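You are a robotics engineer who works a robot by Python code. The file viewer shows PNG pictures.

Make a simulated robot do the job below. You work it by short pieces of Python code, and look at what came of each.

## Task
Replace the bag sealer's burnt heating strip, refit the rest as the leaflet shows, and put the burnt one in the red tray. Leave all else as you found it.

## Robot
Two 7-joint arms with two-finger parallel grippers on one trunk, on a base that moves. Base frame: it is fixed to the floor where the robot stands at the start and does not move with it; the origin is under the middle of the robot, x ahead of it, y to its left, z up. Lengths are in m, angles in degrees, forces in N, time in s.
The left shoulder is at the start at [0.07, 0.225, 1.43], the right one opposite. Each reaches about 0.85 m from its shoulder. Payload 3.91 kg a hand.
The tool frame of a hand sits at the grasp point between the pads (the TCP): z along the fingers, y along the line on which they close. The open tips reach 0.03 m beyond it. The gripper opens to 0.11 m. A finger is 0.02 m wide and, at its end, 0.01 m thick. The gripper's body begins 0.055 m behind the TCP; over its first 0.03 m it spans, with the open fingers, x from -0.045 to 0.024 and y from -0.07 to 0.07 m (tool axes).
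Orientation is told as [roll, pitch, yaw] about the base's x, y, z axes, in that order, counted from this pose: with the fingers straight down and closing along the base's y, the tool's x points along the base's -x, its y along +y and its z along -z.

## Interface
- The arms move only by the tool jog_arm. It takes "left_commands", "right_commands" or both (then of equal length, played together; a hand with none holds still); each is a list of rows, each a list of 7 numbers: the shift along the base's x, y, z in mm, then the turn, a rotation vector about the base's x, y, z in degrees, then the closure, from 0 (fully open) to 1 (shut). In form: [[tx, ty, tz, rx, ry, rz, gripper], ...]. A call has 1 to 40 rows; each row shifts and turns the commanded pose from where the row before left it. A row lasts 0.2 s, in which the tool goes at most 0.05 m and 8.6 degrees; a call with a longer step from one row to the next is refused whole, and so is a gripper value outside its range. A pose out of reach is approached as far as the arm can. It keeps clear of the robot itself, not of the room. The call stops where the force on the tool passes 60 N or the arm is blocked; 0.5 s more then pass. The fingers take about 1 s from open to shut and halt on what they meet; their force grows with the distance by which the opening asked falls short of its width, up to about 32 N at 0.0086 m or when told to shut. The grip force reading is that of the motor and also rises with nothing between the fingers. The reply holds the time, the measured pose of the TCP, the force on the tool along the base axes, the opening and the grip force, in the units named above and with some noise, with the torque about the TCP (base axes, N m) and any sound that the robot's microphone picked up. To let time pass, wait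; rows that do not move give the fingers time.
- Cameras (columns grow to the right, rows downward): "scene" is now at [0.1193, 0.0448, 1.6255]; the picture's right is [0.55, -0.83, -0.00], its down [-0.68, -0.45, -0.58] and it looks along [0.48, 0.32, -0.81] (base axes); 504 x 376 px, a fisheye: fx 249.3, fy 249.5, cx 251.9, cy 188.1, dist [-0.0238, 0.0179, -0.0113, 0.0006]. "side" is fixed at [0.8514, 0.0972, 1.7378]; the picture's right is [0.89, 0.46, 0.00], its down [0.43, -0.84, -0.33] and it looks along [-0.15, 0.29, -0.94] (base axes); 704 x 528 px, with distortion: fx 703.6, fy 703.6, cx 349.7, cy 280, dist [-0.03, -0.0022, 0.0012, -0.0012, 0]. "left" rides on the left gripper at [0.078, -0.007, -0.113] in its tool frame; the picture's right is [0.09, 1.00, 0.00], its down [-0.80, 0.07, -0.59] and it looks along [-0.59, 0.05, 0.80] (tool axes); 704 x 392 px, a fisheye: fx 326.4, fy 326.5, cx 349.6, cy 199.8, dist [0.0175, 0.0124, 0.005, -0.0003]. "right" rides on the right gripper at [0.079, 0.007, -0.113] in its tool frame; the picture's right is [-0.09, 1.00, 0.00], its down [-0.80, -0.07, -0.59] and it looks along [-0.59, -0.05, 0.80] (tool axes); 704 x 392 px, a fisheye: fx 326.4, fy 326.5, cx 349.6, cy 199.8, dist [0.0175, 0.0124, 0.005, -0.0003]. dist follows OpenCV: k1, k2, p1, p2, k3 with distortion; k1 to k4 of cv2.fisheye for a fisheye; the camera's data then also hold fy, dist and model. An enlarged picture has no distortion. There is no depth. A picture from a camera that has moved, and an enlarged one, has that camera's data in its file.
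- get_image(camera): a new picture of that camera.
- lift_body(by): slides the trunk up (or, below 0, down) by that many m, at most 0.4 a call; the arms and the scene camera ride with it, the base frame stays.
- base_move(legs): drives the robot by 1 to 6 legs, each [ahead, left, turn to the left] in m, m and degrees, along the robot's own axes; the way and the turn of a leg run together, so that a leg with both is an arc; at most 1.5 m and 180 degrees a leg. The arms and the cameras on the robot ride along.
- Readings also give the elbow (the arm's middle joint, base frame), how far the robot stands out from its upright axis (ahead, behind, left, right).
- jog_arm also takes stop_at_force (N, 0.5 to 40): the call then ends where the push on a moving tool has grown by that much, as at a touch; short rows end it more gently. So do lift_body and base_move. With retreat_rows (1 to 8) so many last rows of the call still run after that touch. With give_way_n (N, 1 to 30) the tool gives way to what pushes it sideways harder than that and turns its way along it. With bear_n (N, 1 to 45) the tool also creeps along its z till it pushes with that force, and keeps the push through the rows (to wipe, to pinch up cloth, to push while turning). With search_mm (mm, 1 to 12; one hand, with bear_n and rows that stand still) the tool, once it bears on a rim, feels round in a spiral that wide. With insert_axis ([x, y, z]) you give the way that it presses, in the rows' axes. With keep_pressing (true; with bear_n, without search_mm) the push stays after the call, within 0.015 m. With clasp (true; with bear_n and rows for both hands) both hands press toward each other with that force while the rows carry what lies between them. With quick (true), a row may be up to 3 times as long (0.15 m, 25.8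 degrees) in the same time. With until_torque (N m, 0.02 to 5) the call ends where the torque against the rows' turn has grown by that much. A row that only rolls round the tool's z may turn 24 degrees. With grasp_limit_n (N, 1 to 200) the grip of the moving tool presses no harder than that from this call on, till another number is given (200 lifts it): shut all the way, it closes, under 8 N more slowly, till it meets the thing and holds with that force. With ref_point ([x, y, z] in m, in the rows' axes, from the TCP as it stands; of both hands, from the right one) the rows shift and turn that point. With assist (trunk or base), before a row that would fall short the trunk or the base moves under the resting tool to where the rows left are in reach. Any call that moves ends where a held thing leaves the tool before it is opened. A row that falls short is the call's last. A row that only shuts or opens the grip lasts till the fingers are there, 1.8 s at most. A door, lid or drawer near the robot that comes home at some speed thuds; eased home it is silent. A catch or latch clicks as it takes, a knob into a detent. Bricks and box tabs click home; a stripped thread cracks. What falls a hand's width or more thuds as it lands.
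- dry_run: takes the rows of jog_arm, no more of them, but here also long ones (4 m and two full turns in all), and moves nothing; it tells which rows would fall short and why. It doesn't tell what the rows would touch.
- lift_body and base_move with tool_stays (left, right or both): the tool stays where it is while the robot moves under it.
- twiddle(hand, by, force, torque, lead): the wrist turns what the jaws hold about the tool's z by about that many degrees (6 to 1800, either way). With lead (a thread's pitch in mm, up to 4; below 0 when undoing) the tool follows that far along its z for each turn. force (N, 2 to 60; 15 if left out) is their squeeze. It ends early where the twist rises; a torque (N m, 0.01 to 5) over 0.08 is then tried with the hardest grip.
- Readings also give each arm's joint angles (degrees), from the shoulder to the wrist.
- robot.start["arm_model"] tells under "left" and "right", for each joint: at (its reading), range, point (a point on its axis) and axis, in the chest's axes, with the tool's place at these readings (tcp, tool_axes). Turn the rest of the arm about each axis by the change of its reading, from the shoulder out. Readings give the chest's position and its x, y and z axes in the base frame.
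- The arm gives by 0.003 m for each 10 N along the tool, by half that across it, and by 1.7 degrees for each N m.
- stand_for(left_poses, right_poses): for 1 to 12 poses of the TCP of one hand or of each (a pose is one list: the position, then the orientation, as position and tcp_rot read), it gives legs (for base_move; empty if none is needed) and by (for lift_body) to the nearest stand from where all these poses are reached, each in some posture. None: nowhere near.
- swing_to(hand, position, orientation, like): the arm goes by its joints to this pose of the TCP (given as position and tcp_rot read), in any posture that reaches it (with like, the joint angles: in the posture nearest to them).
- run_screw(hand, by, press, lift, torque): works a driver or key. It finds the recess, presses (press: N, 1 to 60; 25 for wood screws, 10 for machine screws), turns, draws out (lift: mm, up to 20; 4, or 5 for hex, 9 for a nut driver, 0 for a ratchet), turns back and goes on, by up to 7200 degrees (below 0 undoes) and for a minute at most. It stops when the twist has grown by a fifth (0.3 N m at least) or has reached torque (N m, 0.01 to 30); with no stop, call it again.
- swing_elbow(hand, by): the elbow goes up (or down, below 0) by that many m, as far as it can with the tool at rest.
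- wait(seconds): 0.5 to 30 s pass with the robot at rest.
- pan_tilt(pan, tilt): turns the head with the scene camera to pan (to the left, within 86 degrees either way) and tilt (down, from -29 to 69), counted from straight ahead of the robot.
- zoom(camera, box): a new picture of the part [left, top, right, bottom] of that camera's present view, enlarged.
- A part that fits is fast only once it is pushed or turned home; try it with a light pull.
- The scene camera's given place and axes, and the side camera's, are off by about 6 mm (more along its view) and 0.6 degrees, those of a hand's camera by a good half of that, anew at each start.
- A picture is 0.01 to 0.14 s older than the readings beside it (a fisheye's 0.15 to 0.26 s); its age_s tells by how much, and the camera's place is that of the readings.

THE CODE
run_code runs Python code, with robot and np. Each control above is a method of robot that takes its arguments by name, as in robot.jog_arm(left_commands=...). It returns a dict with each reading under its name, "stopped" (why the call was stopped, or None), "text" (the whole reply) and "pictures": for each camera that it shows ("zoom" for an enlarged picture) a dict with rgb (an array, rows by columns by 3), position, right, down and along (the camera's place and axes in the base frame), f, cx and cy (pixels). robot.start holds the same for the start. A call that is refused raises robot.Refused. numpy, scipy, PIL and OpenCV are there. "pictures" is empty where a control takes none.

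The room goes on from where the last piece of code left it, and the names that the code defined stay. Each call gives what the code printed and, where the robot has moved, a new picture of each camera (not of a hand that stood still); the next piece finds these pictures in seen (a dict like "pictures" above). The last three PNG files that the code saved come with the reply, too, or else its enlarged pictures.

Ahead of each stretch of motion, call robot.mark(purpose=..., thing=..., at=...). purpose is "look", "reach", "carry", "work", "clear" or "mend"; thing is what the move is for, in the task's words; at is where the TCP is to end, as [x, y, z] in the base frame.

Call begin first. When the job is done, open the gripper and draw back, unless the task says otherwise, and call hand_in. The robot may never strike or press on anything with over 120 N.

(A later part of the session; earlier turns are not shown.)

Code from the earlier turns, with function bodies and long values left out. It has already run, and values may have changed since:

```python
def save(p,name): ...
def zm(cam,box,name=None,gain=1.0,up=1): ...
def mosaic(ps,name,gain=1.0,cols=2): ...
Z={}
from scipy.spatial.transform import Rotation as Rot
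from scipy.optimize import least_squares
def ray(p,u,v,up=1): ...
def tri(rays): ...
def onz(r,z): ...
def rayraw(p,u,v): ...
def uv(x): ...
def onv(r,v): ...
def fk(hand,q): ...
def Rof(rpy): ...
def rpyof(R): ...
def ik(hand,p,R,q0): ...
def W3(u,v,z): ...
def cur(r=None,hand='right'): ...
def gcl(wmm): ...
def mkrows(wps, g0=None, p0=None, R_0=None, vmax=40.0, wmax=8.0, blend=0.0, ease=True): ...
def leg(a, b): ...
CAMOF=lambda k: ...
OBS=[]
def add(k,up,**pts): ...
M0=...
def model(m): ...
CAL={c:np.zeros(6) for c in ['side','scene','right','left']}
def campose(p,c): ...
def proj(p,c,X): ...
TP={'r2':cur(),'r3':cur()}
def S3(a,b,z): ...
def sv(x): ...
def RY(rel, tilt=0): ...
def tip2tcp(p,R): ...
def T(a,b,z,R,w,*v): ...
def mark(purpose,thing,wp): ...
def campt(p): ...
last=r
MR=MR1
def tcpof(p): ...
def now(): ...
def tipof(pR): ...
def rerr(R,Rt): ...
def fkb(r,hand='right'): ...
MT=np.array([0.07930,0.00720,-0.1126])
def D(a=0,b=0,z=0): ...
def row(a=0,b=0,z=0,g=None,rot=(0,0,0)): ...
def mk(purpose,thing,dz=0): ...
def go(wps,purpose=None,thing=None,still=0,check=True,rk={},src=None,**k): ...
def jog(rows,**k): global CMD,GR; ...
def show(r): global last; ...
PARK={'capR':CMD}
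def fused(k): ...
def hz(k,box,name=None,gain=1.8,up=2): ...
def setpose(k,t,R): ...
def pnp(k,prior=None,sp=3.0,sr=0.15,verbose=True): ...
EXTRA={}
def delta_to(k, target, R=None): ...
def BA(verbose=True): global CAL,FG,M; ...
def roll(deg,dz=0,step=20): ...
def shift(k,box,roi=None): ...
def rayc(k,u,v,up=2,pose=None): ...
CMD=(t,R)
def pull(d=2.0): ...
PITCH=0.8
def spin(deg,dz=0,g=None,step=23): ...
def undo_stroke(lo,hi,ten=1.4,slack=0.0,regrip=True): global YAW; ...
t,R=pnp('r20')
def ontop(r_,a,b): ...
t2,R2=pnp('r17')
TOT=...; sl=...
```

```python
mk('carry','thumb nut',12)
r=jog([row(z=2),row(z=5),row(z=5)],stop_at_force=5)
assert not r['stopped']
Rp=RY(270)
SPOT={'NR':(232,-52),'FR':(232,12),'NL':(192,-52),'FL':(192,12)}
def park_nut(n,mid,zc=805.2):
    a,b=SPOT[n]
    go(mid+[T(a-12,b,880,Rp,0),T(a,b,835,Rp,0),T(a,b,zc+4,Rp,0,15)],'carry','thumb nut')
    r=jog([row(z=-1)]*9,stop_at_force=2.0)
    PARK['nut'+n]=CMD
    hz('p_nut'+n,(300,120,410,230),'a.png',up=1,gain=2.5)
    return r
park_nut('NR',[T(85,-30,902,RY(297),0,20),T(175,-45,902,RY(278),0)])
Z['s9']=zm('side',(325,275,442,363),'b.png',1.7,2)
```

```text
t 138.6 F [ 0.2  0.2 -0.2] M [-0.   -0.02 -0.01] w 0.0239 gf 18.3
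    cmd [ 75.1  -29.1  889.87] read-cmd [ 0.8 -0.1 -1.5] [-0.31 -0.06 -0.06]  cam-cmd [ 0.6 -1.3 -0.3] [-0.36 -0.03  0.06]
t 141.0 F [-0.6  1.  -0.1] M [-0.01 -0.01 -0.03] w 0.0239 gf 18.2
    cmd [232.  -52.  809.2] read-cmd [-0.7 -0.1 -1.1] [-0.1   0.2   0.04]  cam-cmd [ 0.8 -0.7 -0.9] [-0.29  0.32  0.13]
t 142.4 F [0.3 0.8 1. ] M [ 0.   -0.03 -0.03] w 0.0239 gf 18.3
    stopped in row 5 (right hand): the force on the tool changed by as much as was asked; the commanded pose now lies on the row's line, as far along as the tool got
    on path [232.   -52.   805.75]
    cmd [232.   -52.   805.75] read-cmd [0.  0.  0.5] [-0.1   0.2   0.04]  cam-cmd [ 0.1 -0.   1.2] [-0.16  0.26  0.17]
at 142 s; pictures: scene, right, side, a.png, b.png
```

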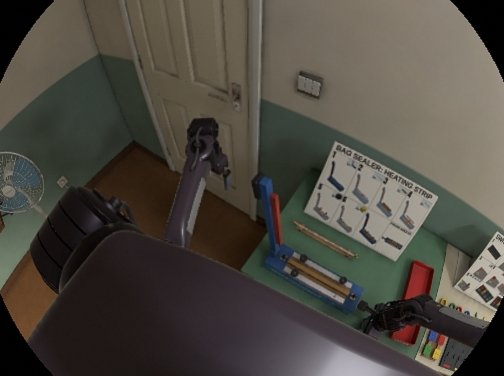

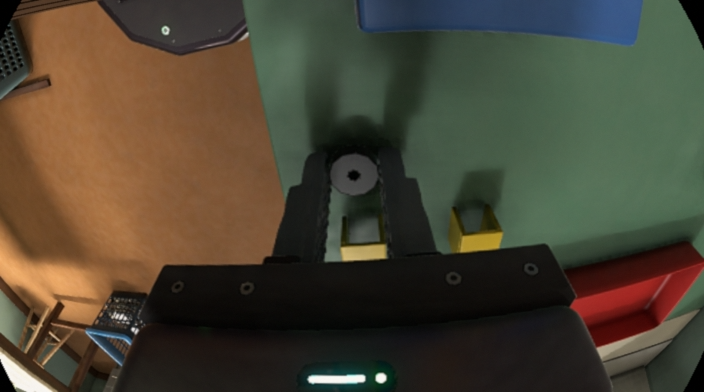

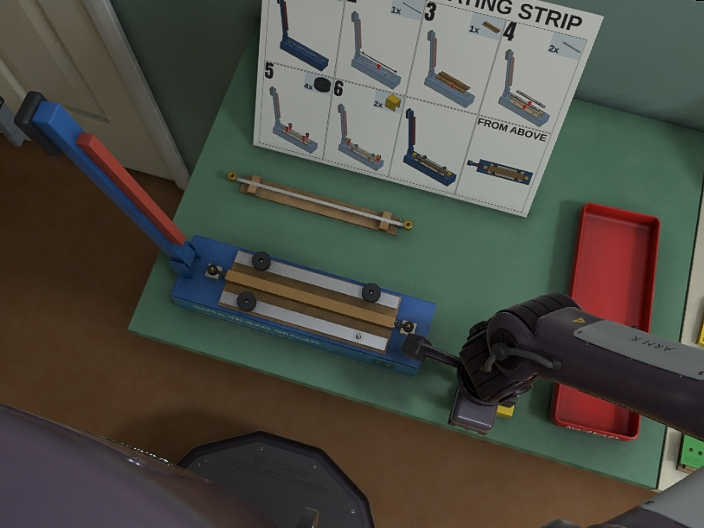

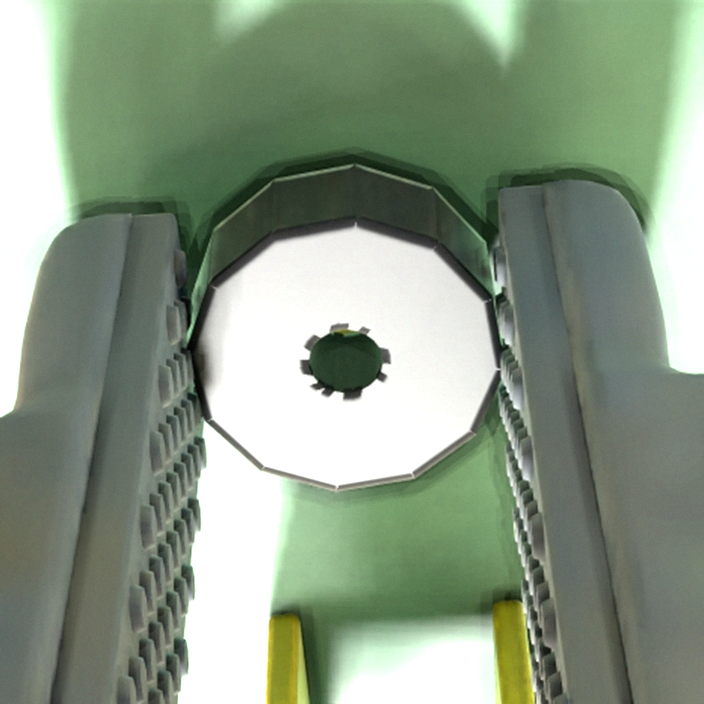

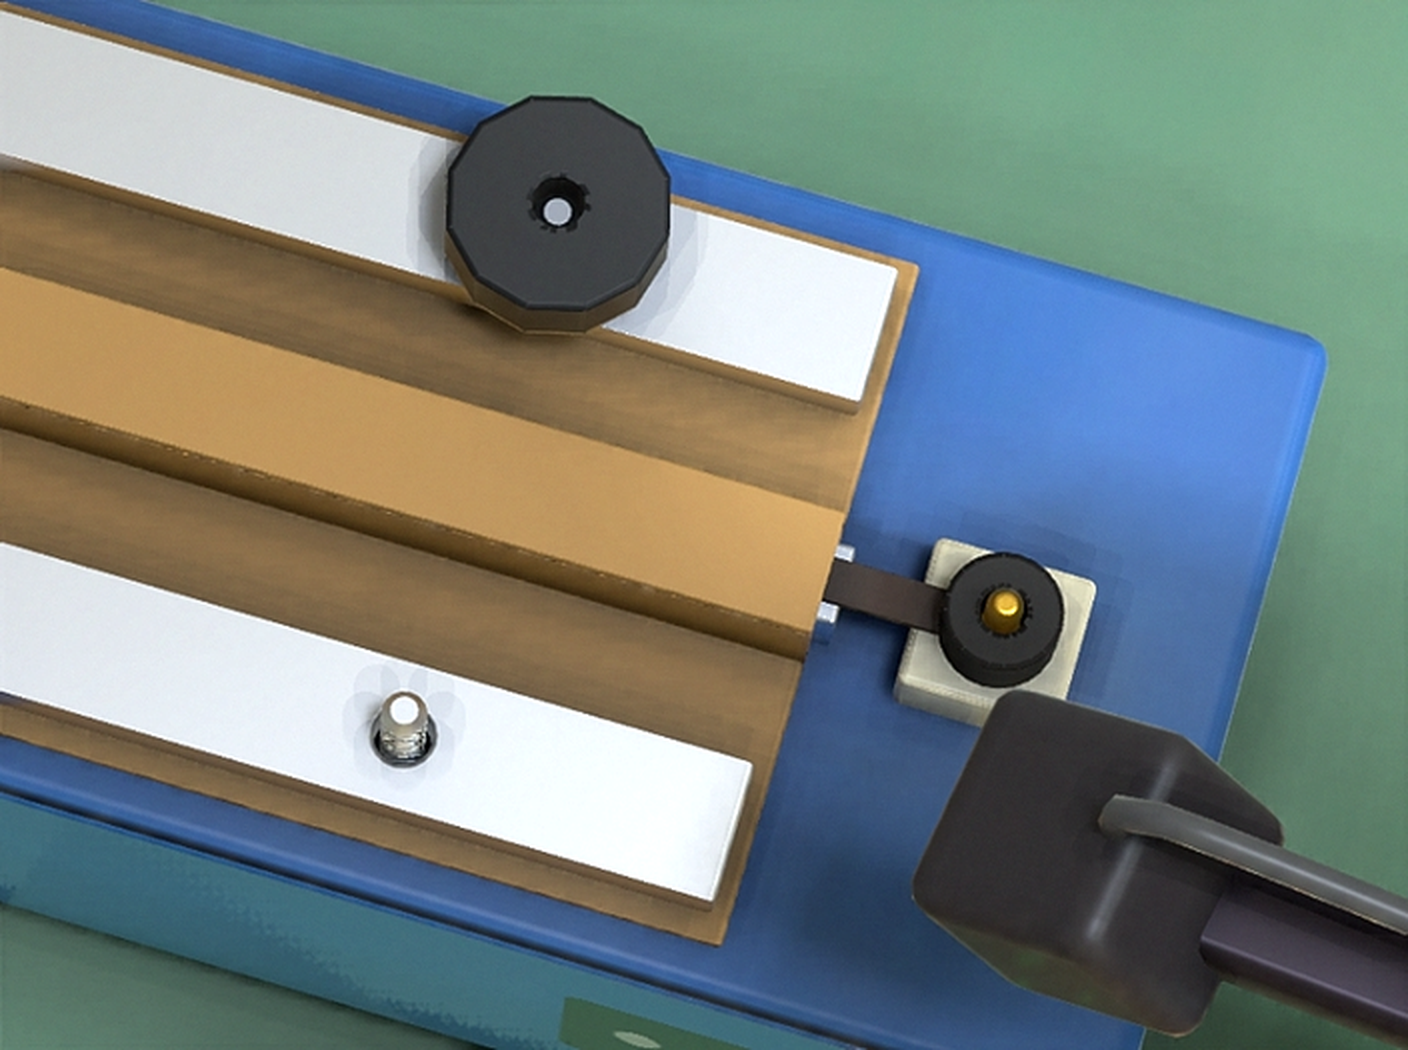

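```python
def to_nut(a,b,y0,y1,w=33,z1=874.9):
    s=tipof(CMD); n=4
    ys=lambda f:RY(y0+(y1-y0)*f)
    wps=[T(s[0],s[1],838,ys(0),w,25),T(s[0]-15,s[1]+(b-s[1])*.15,895,ys(.14),w),T(s[0]+(a-s[0])*.4,s[1]+(b-s[1])*.45,912,ys(.45),w),T(s[0]+(a-s[0])*.75,s[1]+(b-s[1])*.8,912,ys(.78),w),T(a+4,b,898,ys(1),w),T(a,b,886,ys(1),w,15),T(a,b,z1,ys(1),w,10)]
    return wps
mk('clear','thumb nut',30)
jog([row(g=gcl(33))])
wps=to_nut(75.1,29.1,270,0)
try: go(wps,'reach','thumb nut',rk=dict(wmax=20))
except robot.Refused as e:
    print('refused',e); go(wps,'reach','thumb nut')
YAW=0.
hz('r22',(260,75,460,275),'a.png',up=1.5);
```

```text
t 143.8 F [ 0.9  0.5 -1.3] M [ 0.01  0.03 -0.02] w 0.0327 gf 0.1
    cmd [232.   -52.   805.75] read-cmd [-1.2  0.5 -0.3] [-0.1   0.2   0.04]  cam-cmd [-0.1 -0.3  0.2] [-0.26  0.18  0.09]
refused row 3 steps farther than a row can; nothing moved
t 151.8 F [-1.  -0.4 -0.2] M [-0.01 -0.02  0.02] w 0.0327 gf 0.1
    cmd [ 75.1  29.1 874.9] read-cmd [-1.7 -1.8 -0.8] [ 0.1  -0.1   0.04]  cam-cmd [ 0.1 -0.2  0.2] [ 0.   -0.05  0.09]
at 152 s; pictures: scene, right, side, a.png
```

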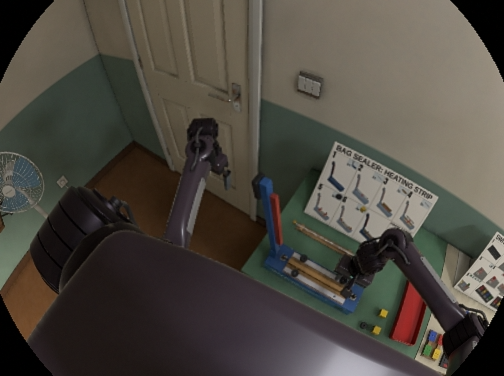

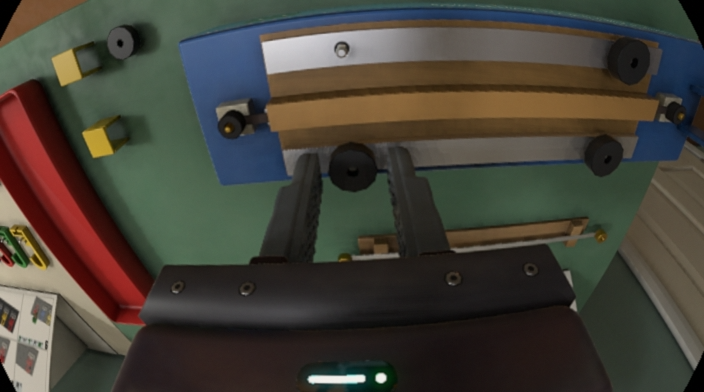

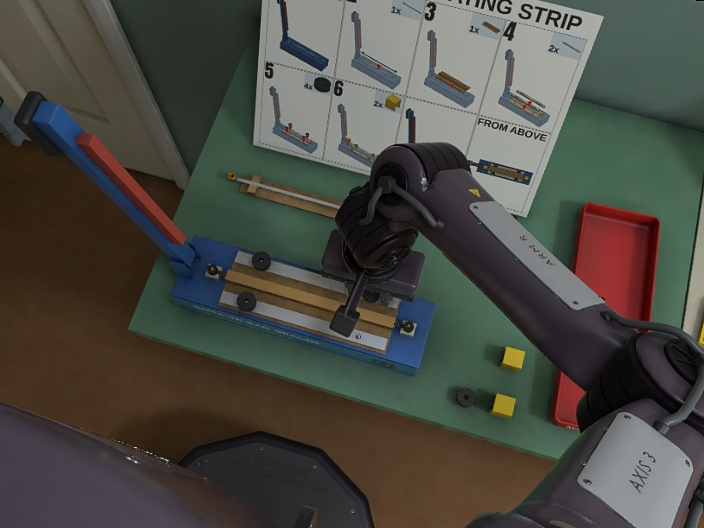

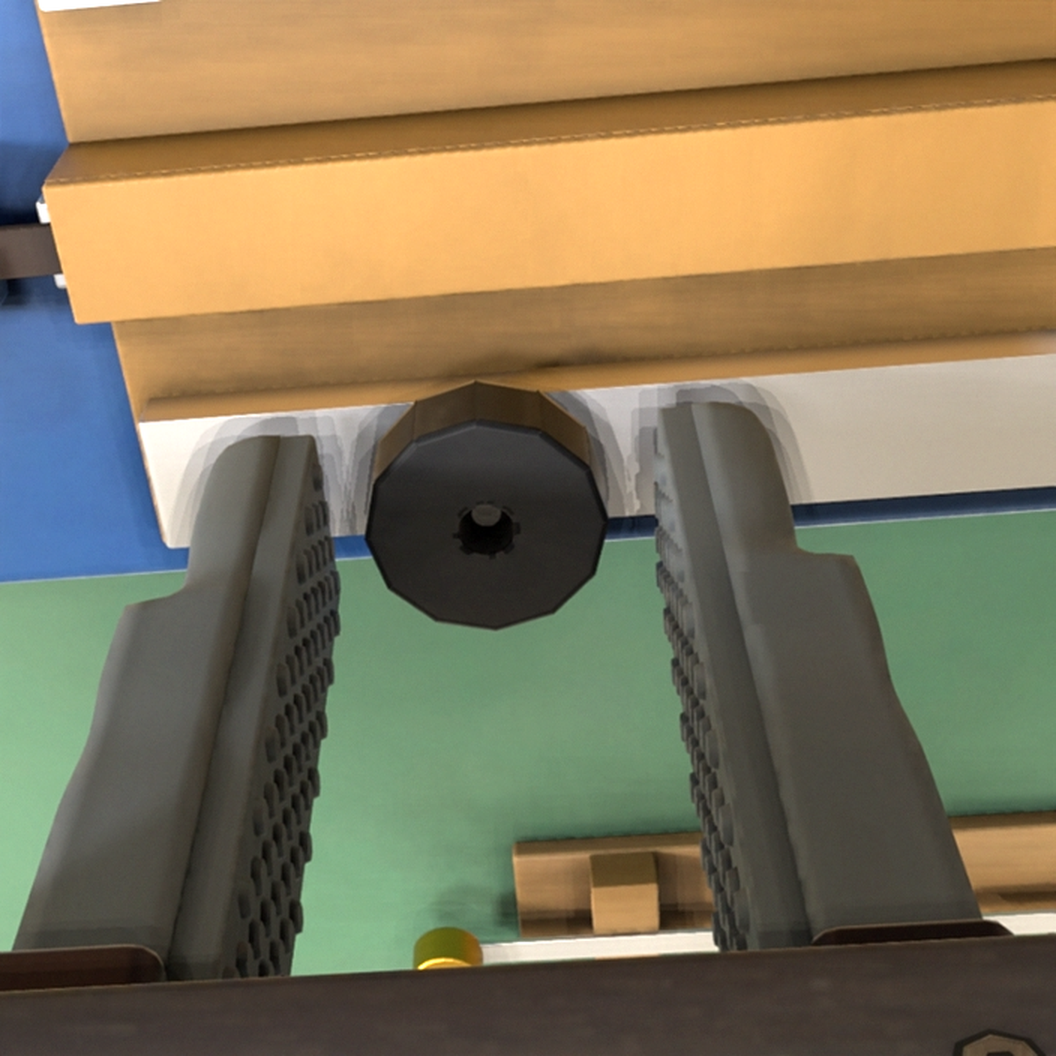

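```python
add('r22',1.5,nutFR=(488,530),ridR_N=(44,183),ridR_F=(77,324),barFR_N=(139,422),barFR_F=(167,547))
hz('r23',(205,25,355,175),'a.png',up=1.5);
hz('r24',(575,35,704,185),'b.png',up=1.5);
```

```text
at 152 s; pictures: a.png, b.png
```

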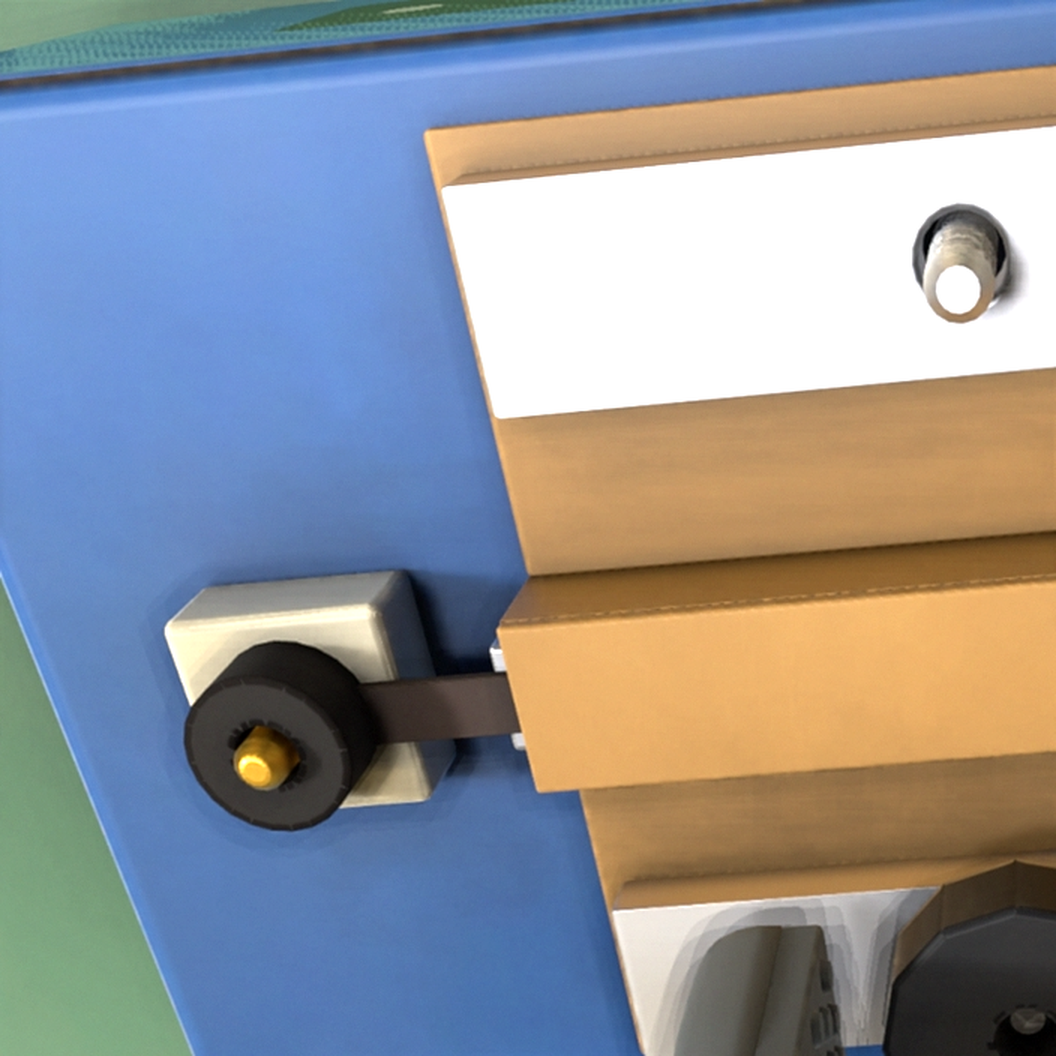

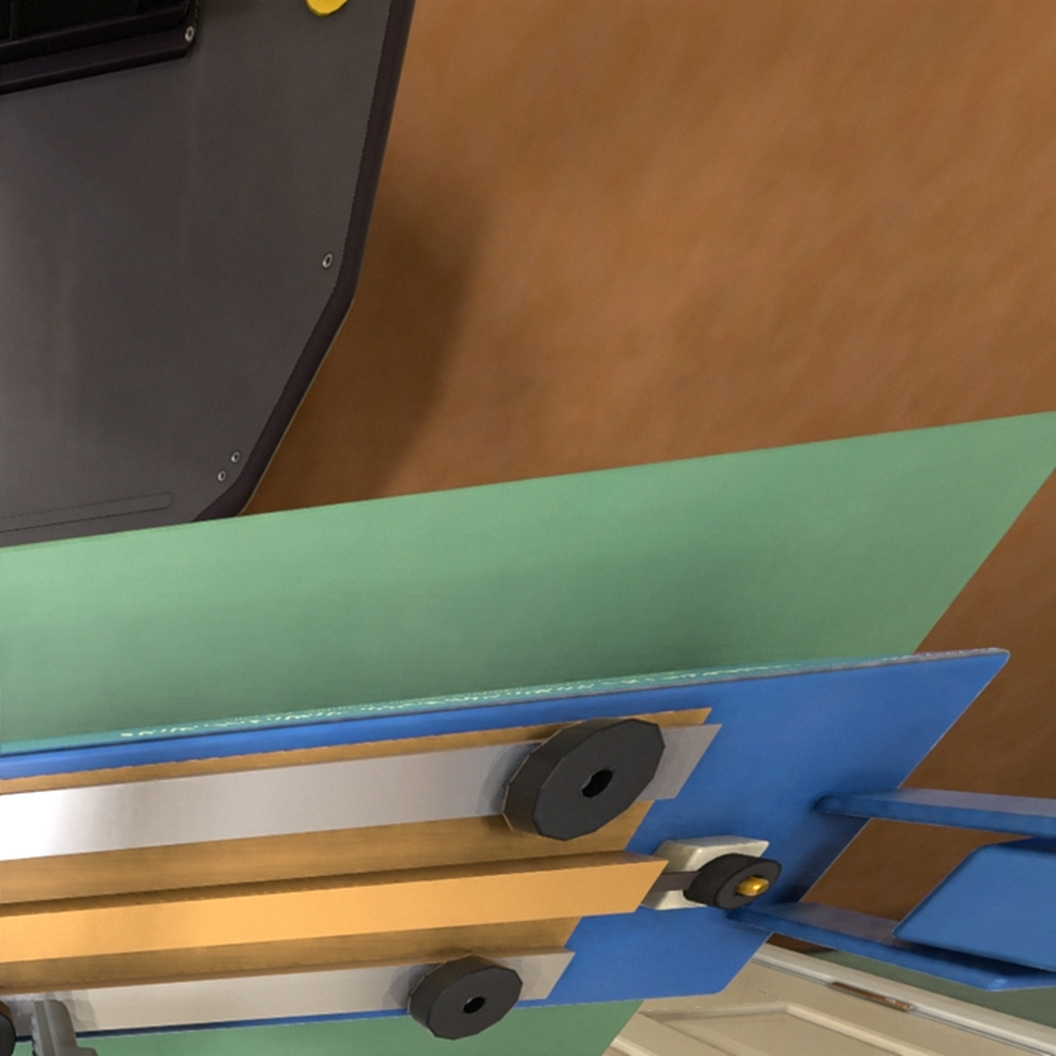

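```python
_model0=model
M0.update(zstud=878,up=133,zpost=879,zeye=876); M.update(zstud=878,up=133,zpost=879,zeye=876)
def model(m):
    P=_model0(m); c,s=np.cos(np.radians(m['psi'])),np.sin(np.radians(m['psi']))
    Q={}
    for b,sb in (('L',-1),('R',1)):
        Q['post'+b]=(sb*m['up'],0,m['zpost']); Q['old'+b]=(sb*m['up'],0,m['zeye'])
        for a,sa in (('F',1),('N',-1)):
            Q['stud'+a+b]=(sb*m['du'],sa*m['dv'],m['zstud']); Q['hole'+a+b]=(sb*m['du'],sa*m['dv'],m['zbar'])
    P.update({k:W3(m['u0']+c*a-s*b,m['v0']+s*a+c*b,z) for k,(a,b,z) in Q.items()}); return P
add('r23',1.5,covNR=(425,131),barNR_N=(442,187),barNR_F=(496,419),ridR_N=(498,627),ridR_F=(538,793),studNR=(958,290),holeNR=(962,258),postR=(255,770),oldR=(267,752))
add('r24',1.5,nutNL=(598,783),nutFL=(475,1004),covNL=(712,708),barNL_N=(721,724),barNL_F=(675,798),ridL_N=(668,861),ridL_F=(633,913),barFL_N=(575,951),barFL_F=(546,998),postL=(762,885))
add('s9',2,studNR=(404,710),holeNR=(403,735),postR=(1006,603),oldR=(1003,611))
add('s1',2,studFL=(976,312),studNL=(799,795)); add('s2',2,studFR=(557,212))
add('r22',1.5,studFR=(487,515))
BA()
def pnpm(keys,prior=None,sp=3.0,sr=0.1,verbose=True):
    P=model(M); P.update(EXTRA); t0,R0_=prior or TP[keys[0]]
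    def pose(x): return t0+x[:3]/1000,Rot.from_rotvec(np.radians(x[3:])).as_matrix()@R0_
    def f(x):
        t,R=pose(x); out=[]
        for k in keys:
            ob=[o for o in OBS if o[0]==k]; p=dict(Z[k]); p['position']=t+R@MT; p['right'],p['down'],p['along']=(R@MR).T
            q,d=proj(p,CAL['right'],np.array([P[o[1]] for o in ob])); out.append((((q-np.array([o[2:] for o in ob]))*(d/p['f']*1000)[:,None])/0.2).ravel())
        return np.r_[np.concatenate(out),x[:3]/sp,x[3:]/sr]
    s=least_squares(f,np.zeros(6),loss='soft_l1',f_scale=2); t,R=pose(s.x)
    if verbose: print(keys,'pnp tip',tipof((t,R)).round(2),'vs prior',(tipof((t,R))-tipof((t0,R0_))).round(2),rerr(R,R0_).round(2),'rms',(np.sqrt(np.mean(s.fun[:-6]**2))*.2).round(2))
    return t,R
t,R=pnpm(['r22','r23','r24']); print(tipof(CMD))
```

```text
s5 bbNL [ 1.62 -0.14]
r1 capL_NR [-1.15  0.01]
c3 capR_FL [-1.55 -0.67]
r24 ridL_F [ 0.1  -0.45]
r24 postL [-0.15  0.85]
cost 94.69201947348715 530
u0=10.30±0.24 v0=-2.32±0.21 psi=-0.67±0.07 zt=804.70±1.00 zb=859.61±0.70 zcov=861.64±0.50 zbar=867.73±0.49 znut=881.82±0.50 zrid=873.52±0.48 zcap=886.13±0.52 du=75.14±0.12 dv=29.03±0.05 Lc=113.96±0.17 Wc=39.88±0.08 Lb=111.83±0.17 wb=7.93±0.04 wr=6.90±0.05 uc=133.11±0.21 lc=12.92±0.09 wc=11.86±0.08 ub0=-178.77±0.42 ub1=159.12±0.33 Wb=45.15±0.19 eLu=-161.18±0.42 eLv=160.00±0.52 eRu=105.08±0.40 eRv=156.64±0.43 ze=822.40±0.63 zstud=878.59±0.55 up=133.23±0.23 zpost=881.38±0.52 zeye=877.91±0.62
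{'side': array([ 3.2504, -2.0204, -6.4865, -0.5697, -0.0438,  0.2668]), 'scene': array([ -2.2797,   2.3862, -16.035 ,  -0.5097,   0.2036,   0.2553]), 'right': array([-1.7168, -2.8862, -3.7861,  0.2214, -0.2743, -0.2525]), 'left': array([ 0.3325,  0.0165, -0.0406, -0.0008,  0.0231,  0.0064])} [ 9.1518  1.0607 30.0197]
['r22', 'r23', 'r24'] pnp tip [ 74.57  28.95 876.11] vs prior [0.16 0.77 1.9 ] [-0.02 -0.03 -0.05] rms 0.18
[ 75.2318  29.1789 874.9   ]
at 152 s; pictures: none, as the robot has not moved
```

```python
def unscrew(lo,hi,nmin,nmax=8):
    global YAW
    tot=0; sl=0
    for i in range(nmax):
        ten=1.3 if i>=nmin-1 else 0.0
        f=undo_stroke(lo,hi,ten=ten,slack=sl,regrip=i>0); sl=ten; tot+=hi-lo
        if last['stopped']: raise RuntimeError('stopped')
        print('total',tot)
        if ten and f>-1.3: return tot
    raise RuntimeError('not free')
def undo_stroke(lo,hi,ten=1.4,slack=0.0,regrip=True):
    global YAW
    rows=[]
    if regrip: rows+=([row(z=-slack,g=1.0)] if slack else [])+[row(g=gcl(31))]+spin(lo-YAW,0,gcl(31))+[row(g=1.0)]; a=lo
    else: a=YAW
    rows+=spin(hi-a,PITCH*(hi-a)/360+ten,1.0)+[row(g=1.0)]*(3 if ten else 0)
    t=robot.dry_run(right_commands=rows)['text']
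    if 'every row' not in t: raise RuntimeError(t)
    r=jog(rows,grasp_limit_n=20); YAW=hi
    return r.get('right_mean force',r['right_force'])[2]
mk('reach','thumb nut',-1)
jog([row(0.5,0.1,-1.0),row(g=1.0)],grasp_limit_n=20)
mk('work','thumb nut',4)
unscrew(0,300,5)
hz('r25',(300,120,410,230),'a.png',up=1,gain=2.0);
```

```text
t 152.7 F [ 0.9 -0.4  0.5] M [0.05 0.08 0.01] w 0.0242 gf 17.9
    cmd [ 75.73  29.28 873.9 ] read-cmd [-1.3 -1.2  0.4] [ 0.   -0.2   0.04]  cam-cmd [0.  0.5 0.4] [-0.18 -0.26  0.09]
t 156.3 F [0.  1.4 4.8] M [ 0.03 -0.05 -0.04] w 0.0242 gf 17.8
    cmd [ 75.73  29.28 874.57] read-cmd [-0.7 -0.6 -0.6] [-0.   -0.    0.24]  cam-cmd [-0.1  0.2  0.1] [-0.1   0.07  0.31]
total 300
t 164.7 F [2.6 2.  1.4] M [ 0.17 -0.1  -0.01] w 0.0223 gf 18.6
    cmd [ 75.73  29.28 875.23] read-cmd [-1.7 -0.4 -1.6] [-0.21 -0.24  0.24]  cam-cmd [ 0.5  1.3 -0.7] [-0.27 -0.34  0.37]
total 600
t 173.1 F [1.7 1.5 2.7] M [-0.02 -0.12 -0.04] w 0.0233 gf 18.0
    cmd [ 75.73  29.28 875.9 ] read-cmd [ 0.4 -1.6 -1.9] [ 0.1  -0.17  0.24]  cam-cmd [ 1.3 -0.5 -1. ] [-0.08 -0.12  0.13]
total 900
t 181.1 F [7.4 5.6 2.5] M [ 0.07 -0.35 -0.07] w 0.0224 gf 17.8
    cmd [ 75.73  29.28 876.57] read-cmd [ 3.7  2.6 -3.9] [ 0.09 -0.76  0.03]  cam-cmd [ 6.8  3.6 -0.9] [ 0.07 -0.75  0.11]
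total 1200
t 190.7 F [ 4.2  2.5 -1.9] M [ 0.08 -0.16  0.02] w 0.0223 gf 17.4
    cmd [ 75.73  29.28 878.53] read-cmd [ 2.3  1.7 -3.7] [-0.01 -0.58  0.13]  cam-cmd [ 3.5  3.3 -3.8] [-0.06 -0.61  0.21]
total 1500
at 191 s; pictures: scene, right, side, a.png
```

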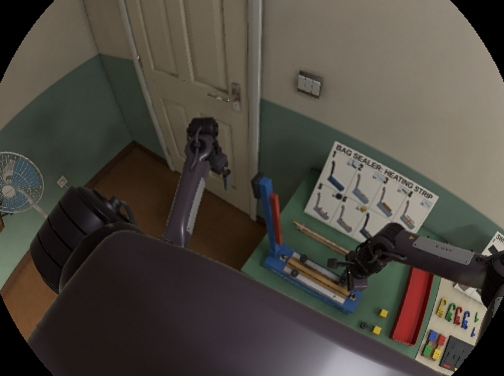

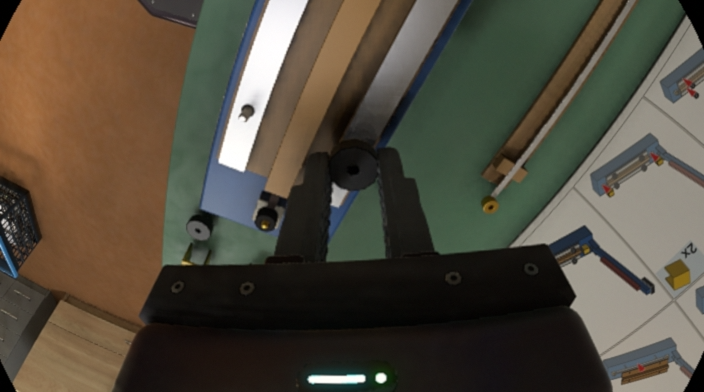

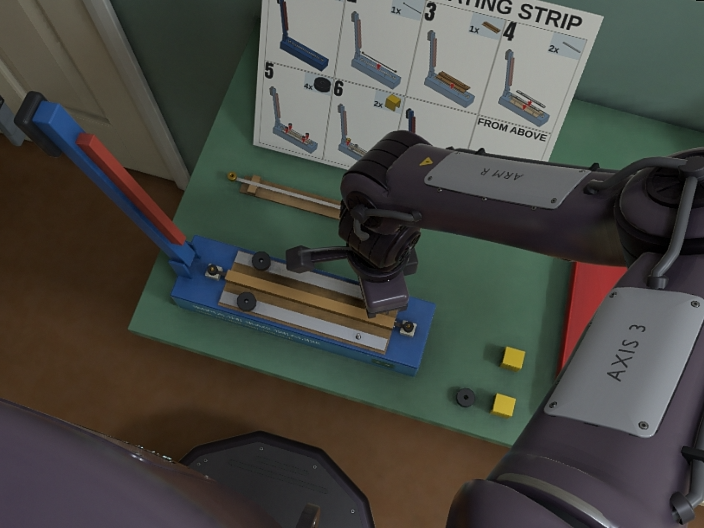

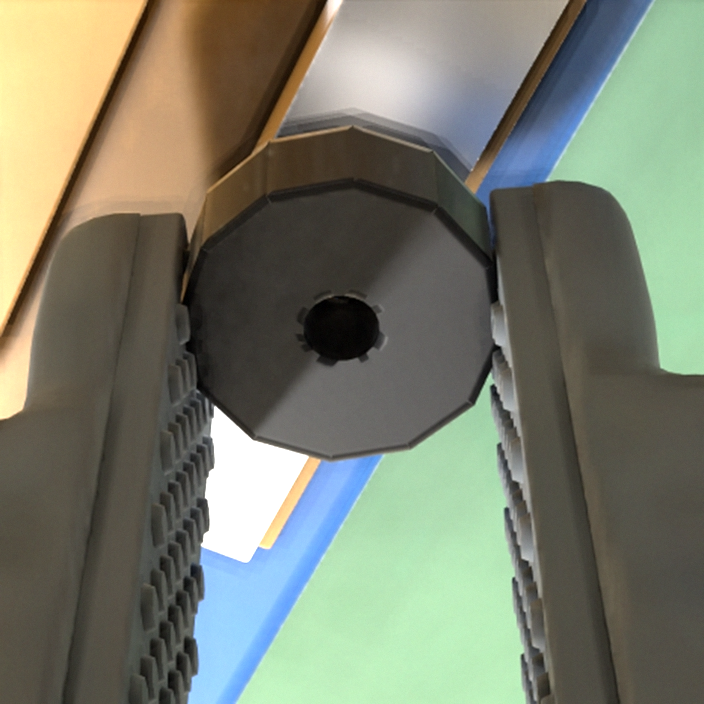

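```python
print(last['text'])
print(shift('s1',(180,235,297,323),(20,365,200,500)))
print(shift('s9',(325,275,442,363),(120,310,300,440)))
hz('r26',(195,70,395,270),'a.png',up=1.5,gain=1.8);
```

```text
time: 190.7
left_position: [0.2286, 0.2966, 1.0074]
left_tcp_rot: [0.1, 0.1, 100.8]
left_force: [0.3, -0.7, 0.4]
left_mean force: [0.32, -0.31, 0.13]
left_moment: [-0.01, 0.0, 0.02]
left_grip_width: 0.1102
left_gripper_force: 0.0
left_joint angles: [7.7, 5.9, 23.3, 94.4, 10.0, -103.9, -33.6]
left_elbow: [0.4415, 0.0059, 1.1331]
right_position: [0.7552, 0.3578, 0.9048]
right_tcp_rot: [-0.3, -0.5, 40.2]
right_force: [3.7, 3.2, -1.9]
right_mean force: [3.9, 4.57, -0.43]
right_moment: [0.11, -0.14, 0.02]
right_grip_width: 0.0223
right_gripper_force: 17.4
right_joint angles: [77.7, 21.9, -125.0, 88.2, -50.5, -10.7, -143.2]
right_elbow: [0.9718, 0.3276, 1.3546]
right joints allow a turn about the tool's z of: [360.0, -40.0]
trunk travel left (down, up): [-0.921, 0.019]
robot x, y, heading: [0.7199, -0.0743, 100.8]
stands out: [0.504, 0.265, 0.486, 0.401]
chest position: [0.7202, -0.064, 1.4254]
chest axes: [[-0.1871, 0.9823, -0.0045], [-0.9823, -0.1871, 0.0001], [-0.0008, 0.0045, 1.0]]
head pan, tilt: [33.6, 54.2]
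(array([-0.0127,  0.0089]), np.float32(0.99798274))
(array([-0.1264,  0.2064]), np.float32(0.94269407))
at 191 s; pictures: a.png
```

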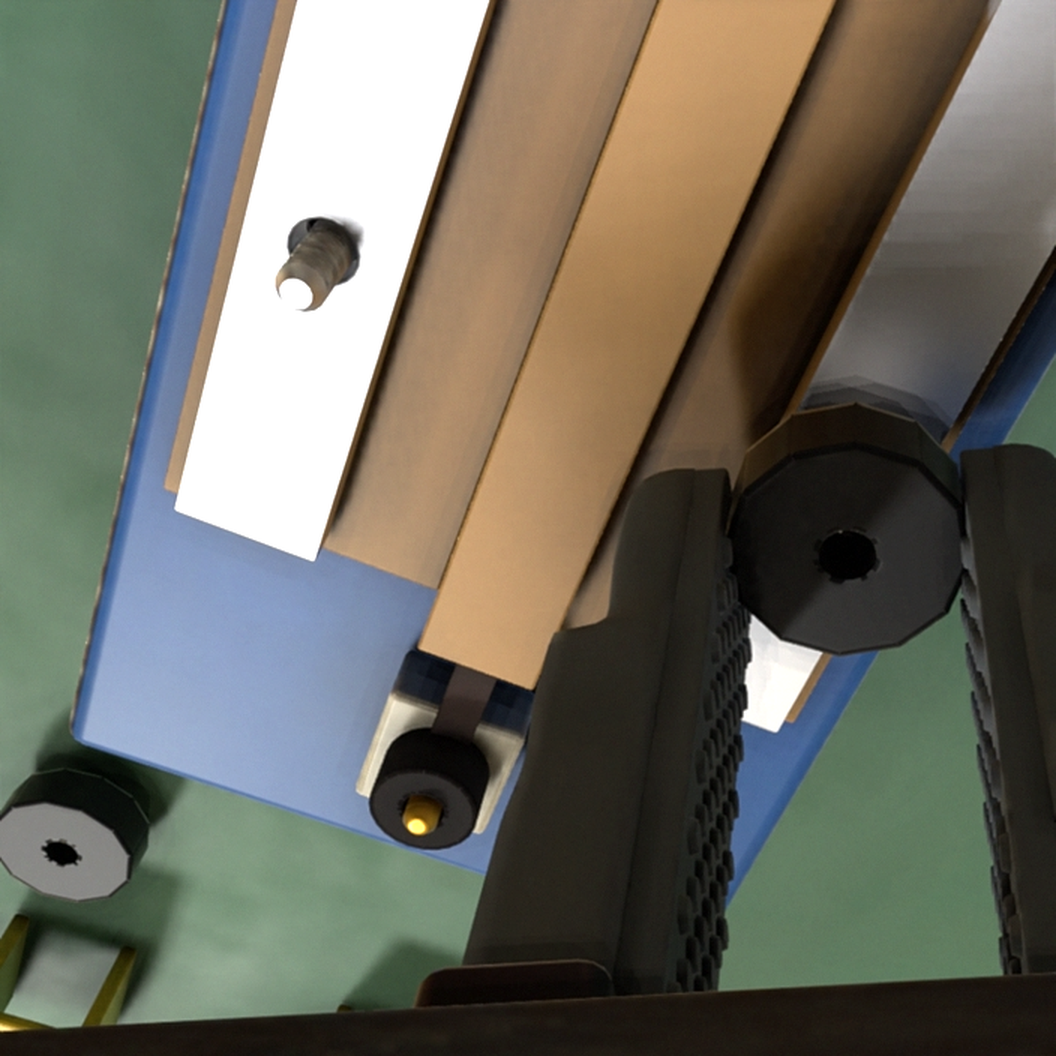

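```python
mk('carry','thumb nut',14)
r=jog([row(1.0,1.0,1.5),row(0.5,0.5,3),row(z=5),row(z=5),row(),row()],stop_at_force=6)
print(r['right_joint angles'],r['chest position'])
hz('r27',(300,120,410,230),'a.png',up=1,gain=2.0);
```

```text
t 192.1 F [-1.  -0.1  0.1] M [0.01 0.02 0.  ] w 0.0223 gf 17.6
    cmd [ 77.23  30.78 893.03] read-cmd [ 0.2 -0.9 -2.8] [-0.35 -0.2   0.04]  cam-cmd [ 1.  -0.6 -2. ] [-0.38 -0.18  0.03]
[79.3, 23.2, -124.1, 90.5, -51.9, -10.0, -142.4] [0.7188, -0.0656, 1.4249]
at 192 s; pictures: scene, right, side, a.png
```

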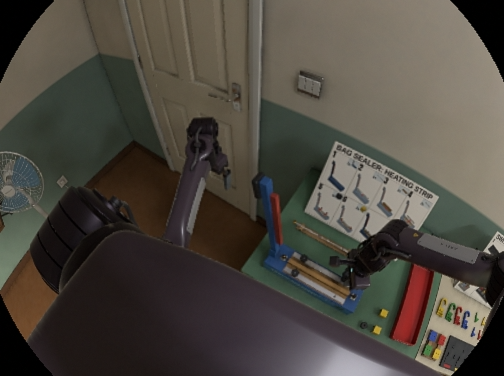

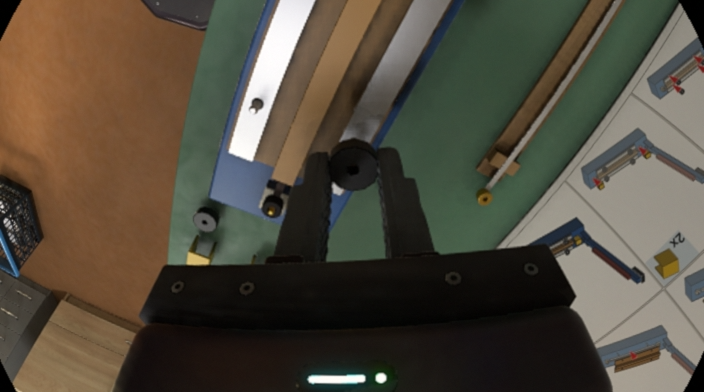

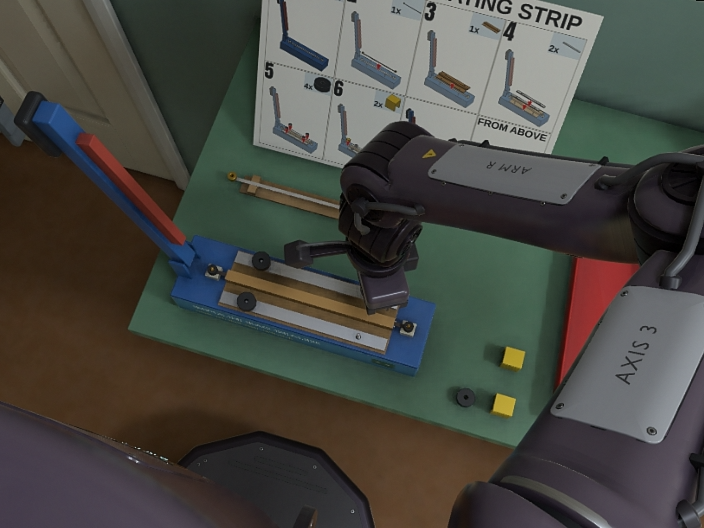

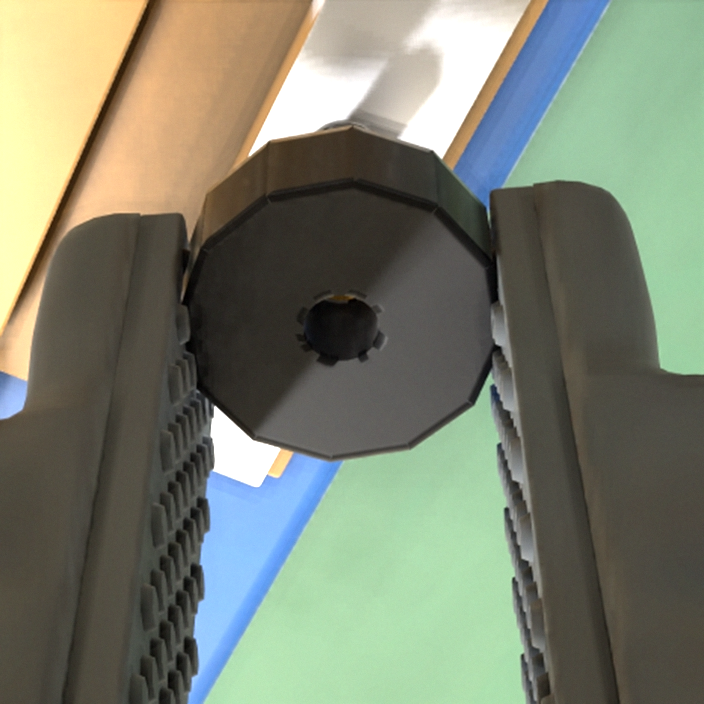

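```python
def resync():
    global CMD
    a=cur(); b=now(); CMD=((a[0]+b[0]-np.array([0,0,0.0012]))/2,CMD[1]); print('    resync',tipof(CMD).round(2))
resync()
park_nut('FR',[T(88,29,902,RY(297),0,20),T(175,18,902,RY(278),0)],zc=805.2)
print(last['right_joint angles'])
mk('clear','thumb nut',30)
jog([row(g=gcl(33))])
go(to_nut(-75.1,-29.0,270,0,z1=876),'reach','thumb nut'); YAW=0.
print(last['right_joint angles'],last['right_elbow'])
hz('r28',(300,75,500,275),'b.png',up=1.5);
Z['c6']=zm('scene',(250,190,350,290),'c.png',1.4,1.5)
```

```text
resync [ 77.73  30.22 890.01]
t 194.3 F [ 0.1 -0.1 -0.4] M [-0.01  0.    0.02] w 0.0223 gf 17.7
    cmd [232.   12.  809.2] read-cmd [-0.1 -0.7 -1.3] [-0.3   0.2  -0.06]  cam-cmd [-0.3 -0.7 -0.3] [-0.3   0.17 -0.13]
t 196.1 F [-0.7  0.5  1.1] M [-0.02  0.03  0.03] w 0.0223 gf 17.6
    stopped in row 7 (right hand): the force on the tool changed by as much as was asked; the commanded pose now lies on the row's line, as far along as the tool got
    on path [232.   12.  802.6]
    cmd [232.   12.  802.6] read-cmd [-1.7 -0.4  0.5] [-0.3   0.2  -0.06]  cam-cmd [-1.1 -0.6  1.2] [-0.37  0.19  0.03]
[66.3, 41.6, -123.8, 81.9, -38.6, -11.1, -138.6]
t 196.8 F [-1.  -0.2  0. ] M [-0.02  0.01 -0.02] w 0.0327 gf 0.1
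    cmd [232.   12.  802.6] read-cmd [-1.8 -0.9  0.8] [-0.3   0.2  -0.06]  cam-cmd [-1.3 -1.1  1.6] [-0.43  0.19  0.02]
t 205.5 F [ 1.2  0.5 -0.2] M [-0.   -0.01  0.03] w 0.0327 gf 0.0
    cmd [-75.1 -29.  876. ] read-cmd [-1.6 -0.4  0.3] [ 0.3  -0.2   0.12]  cam-cmd [-1.9  0.5  2.6] [ 0.27 -0.28  0.31]
[52.2, 6.2, -92.7, 76.3, -72.7, -35.0, 156.0] [0.8996, 0.2737, 1.2417]
at 206 s; pictures: scene, right, side, a.png, b.png, c.png
```

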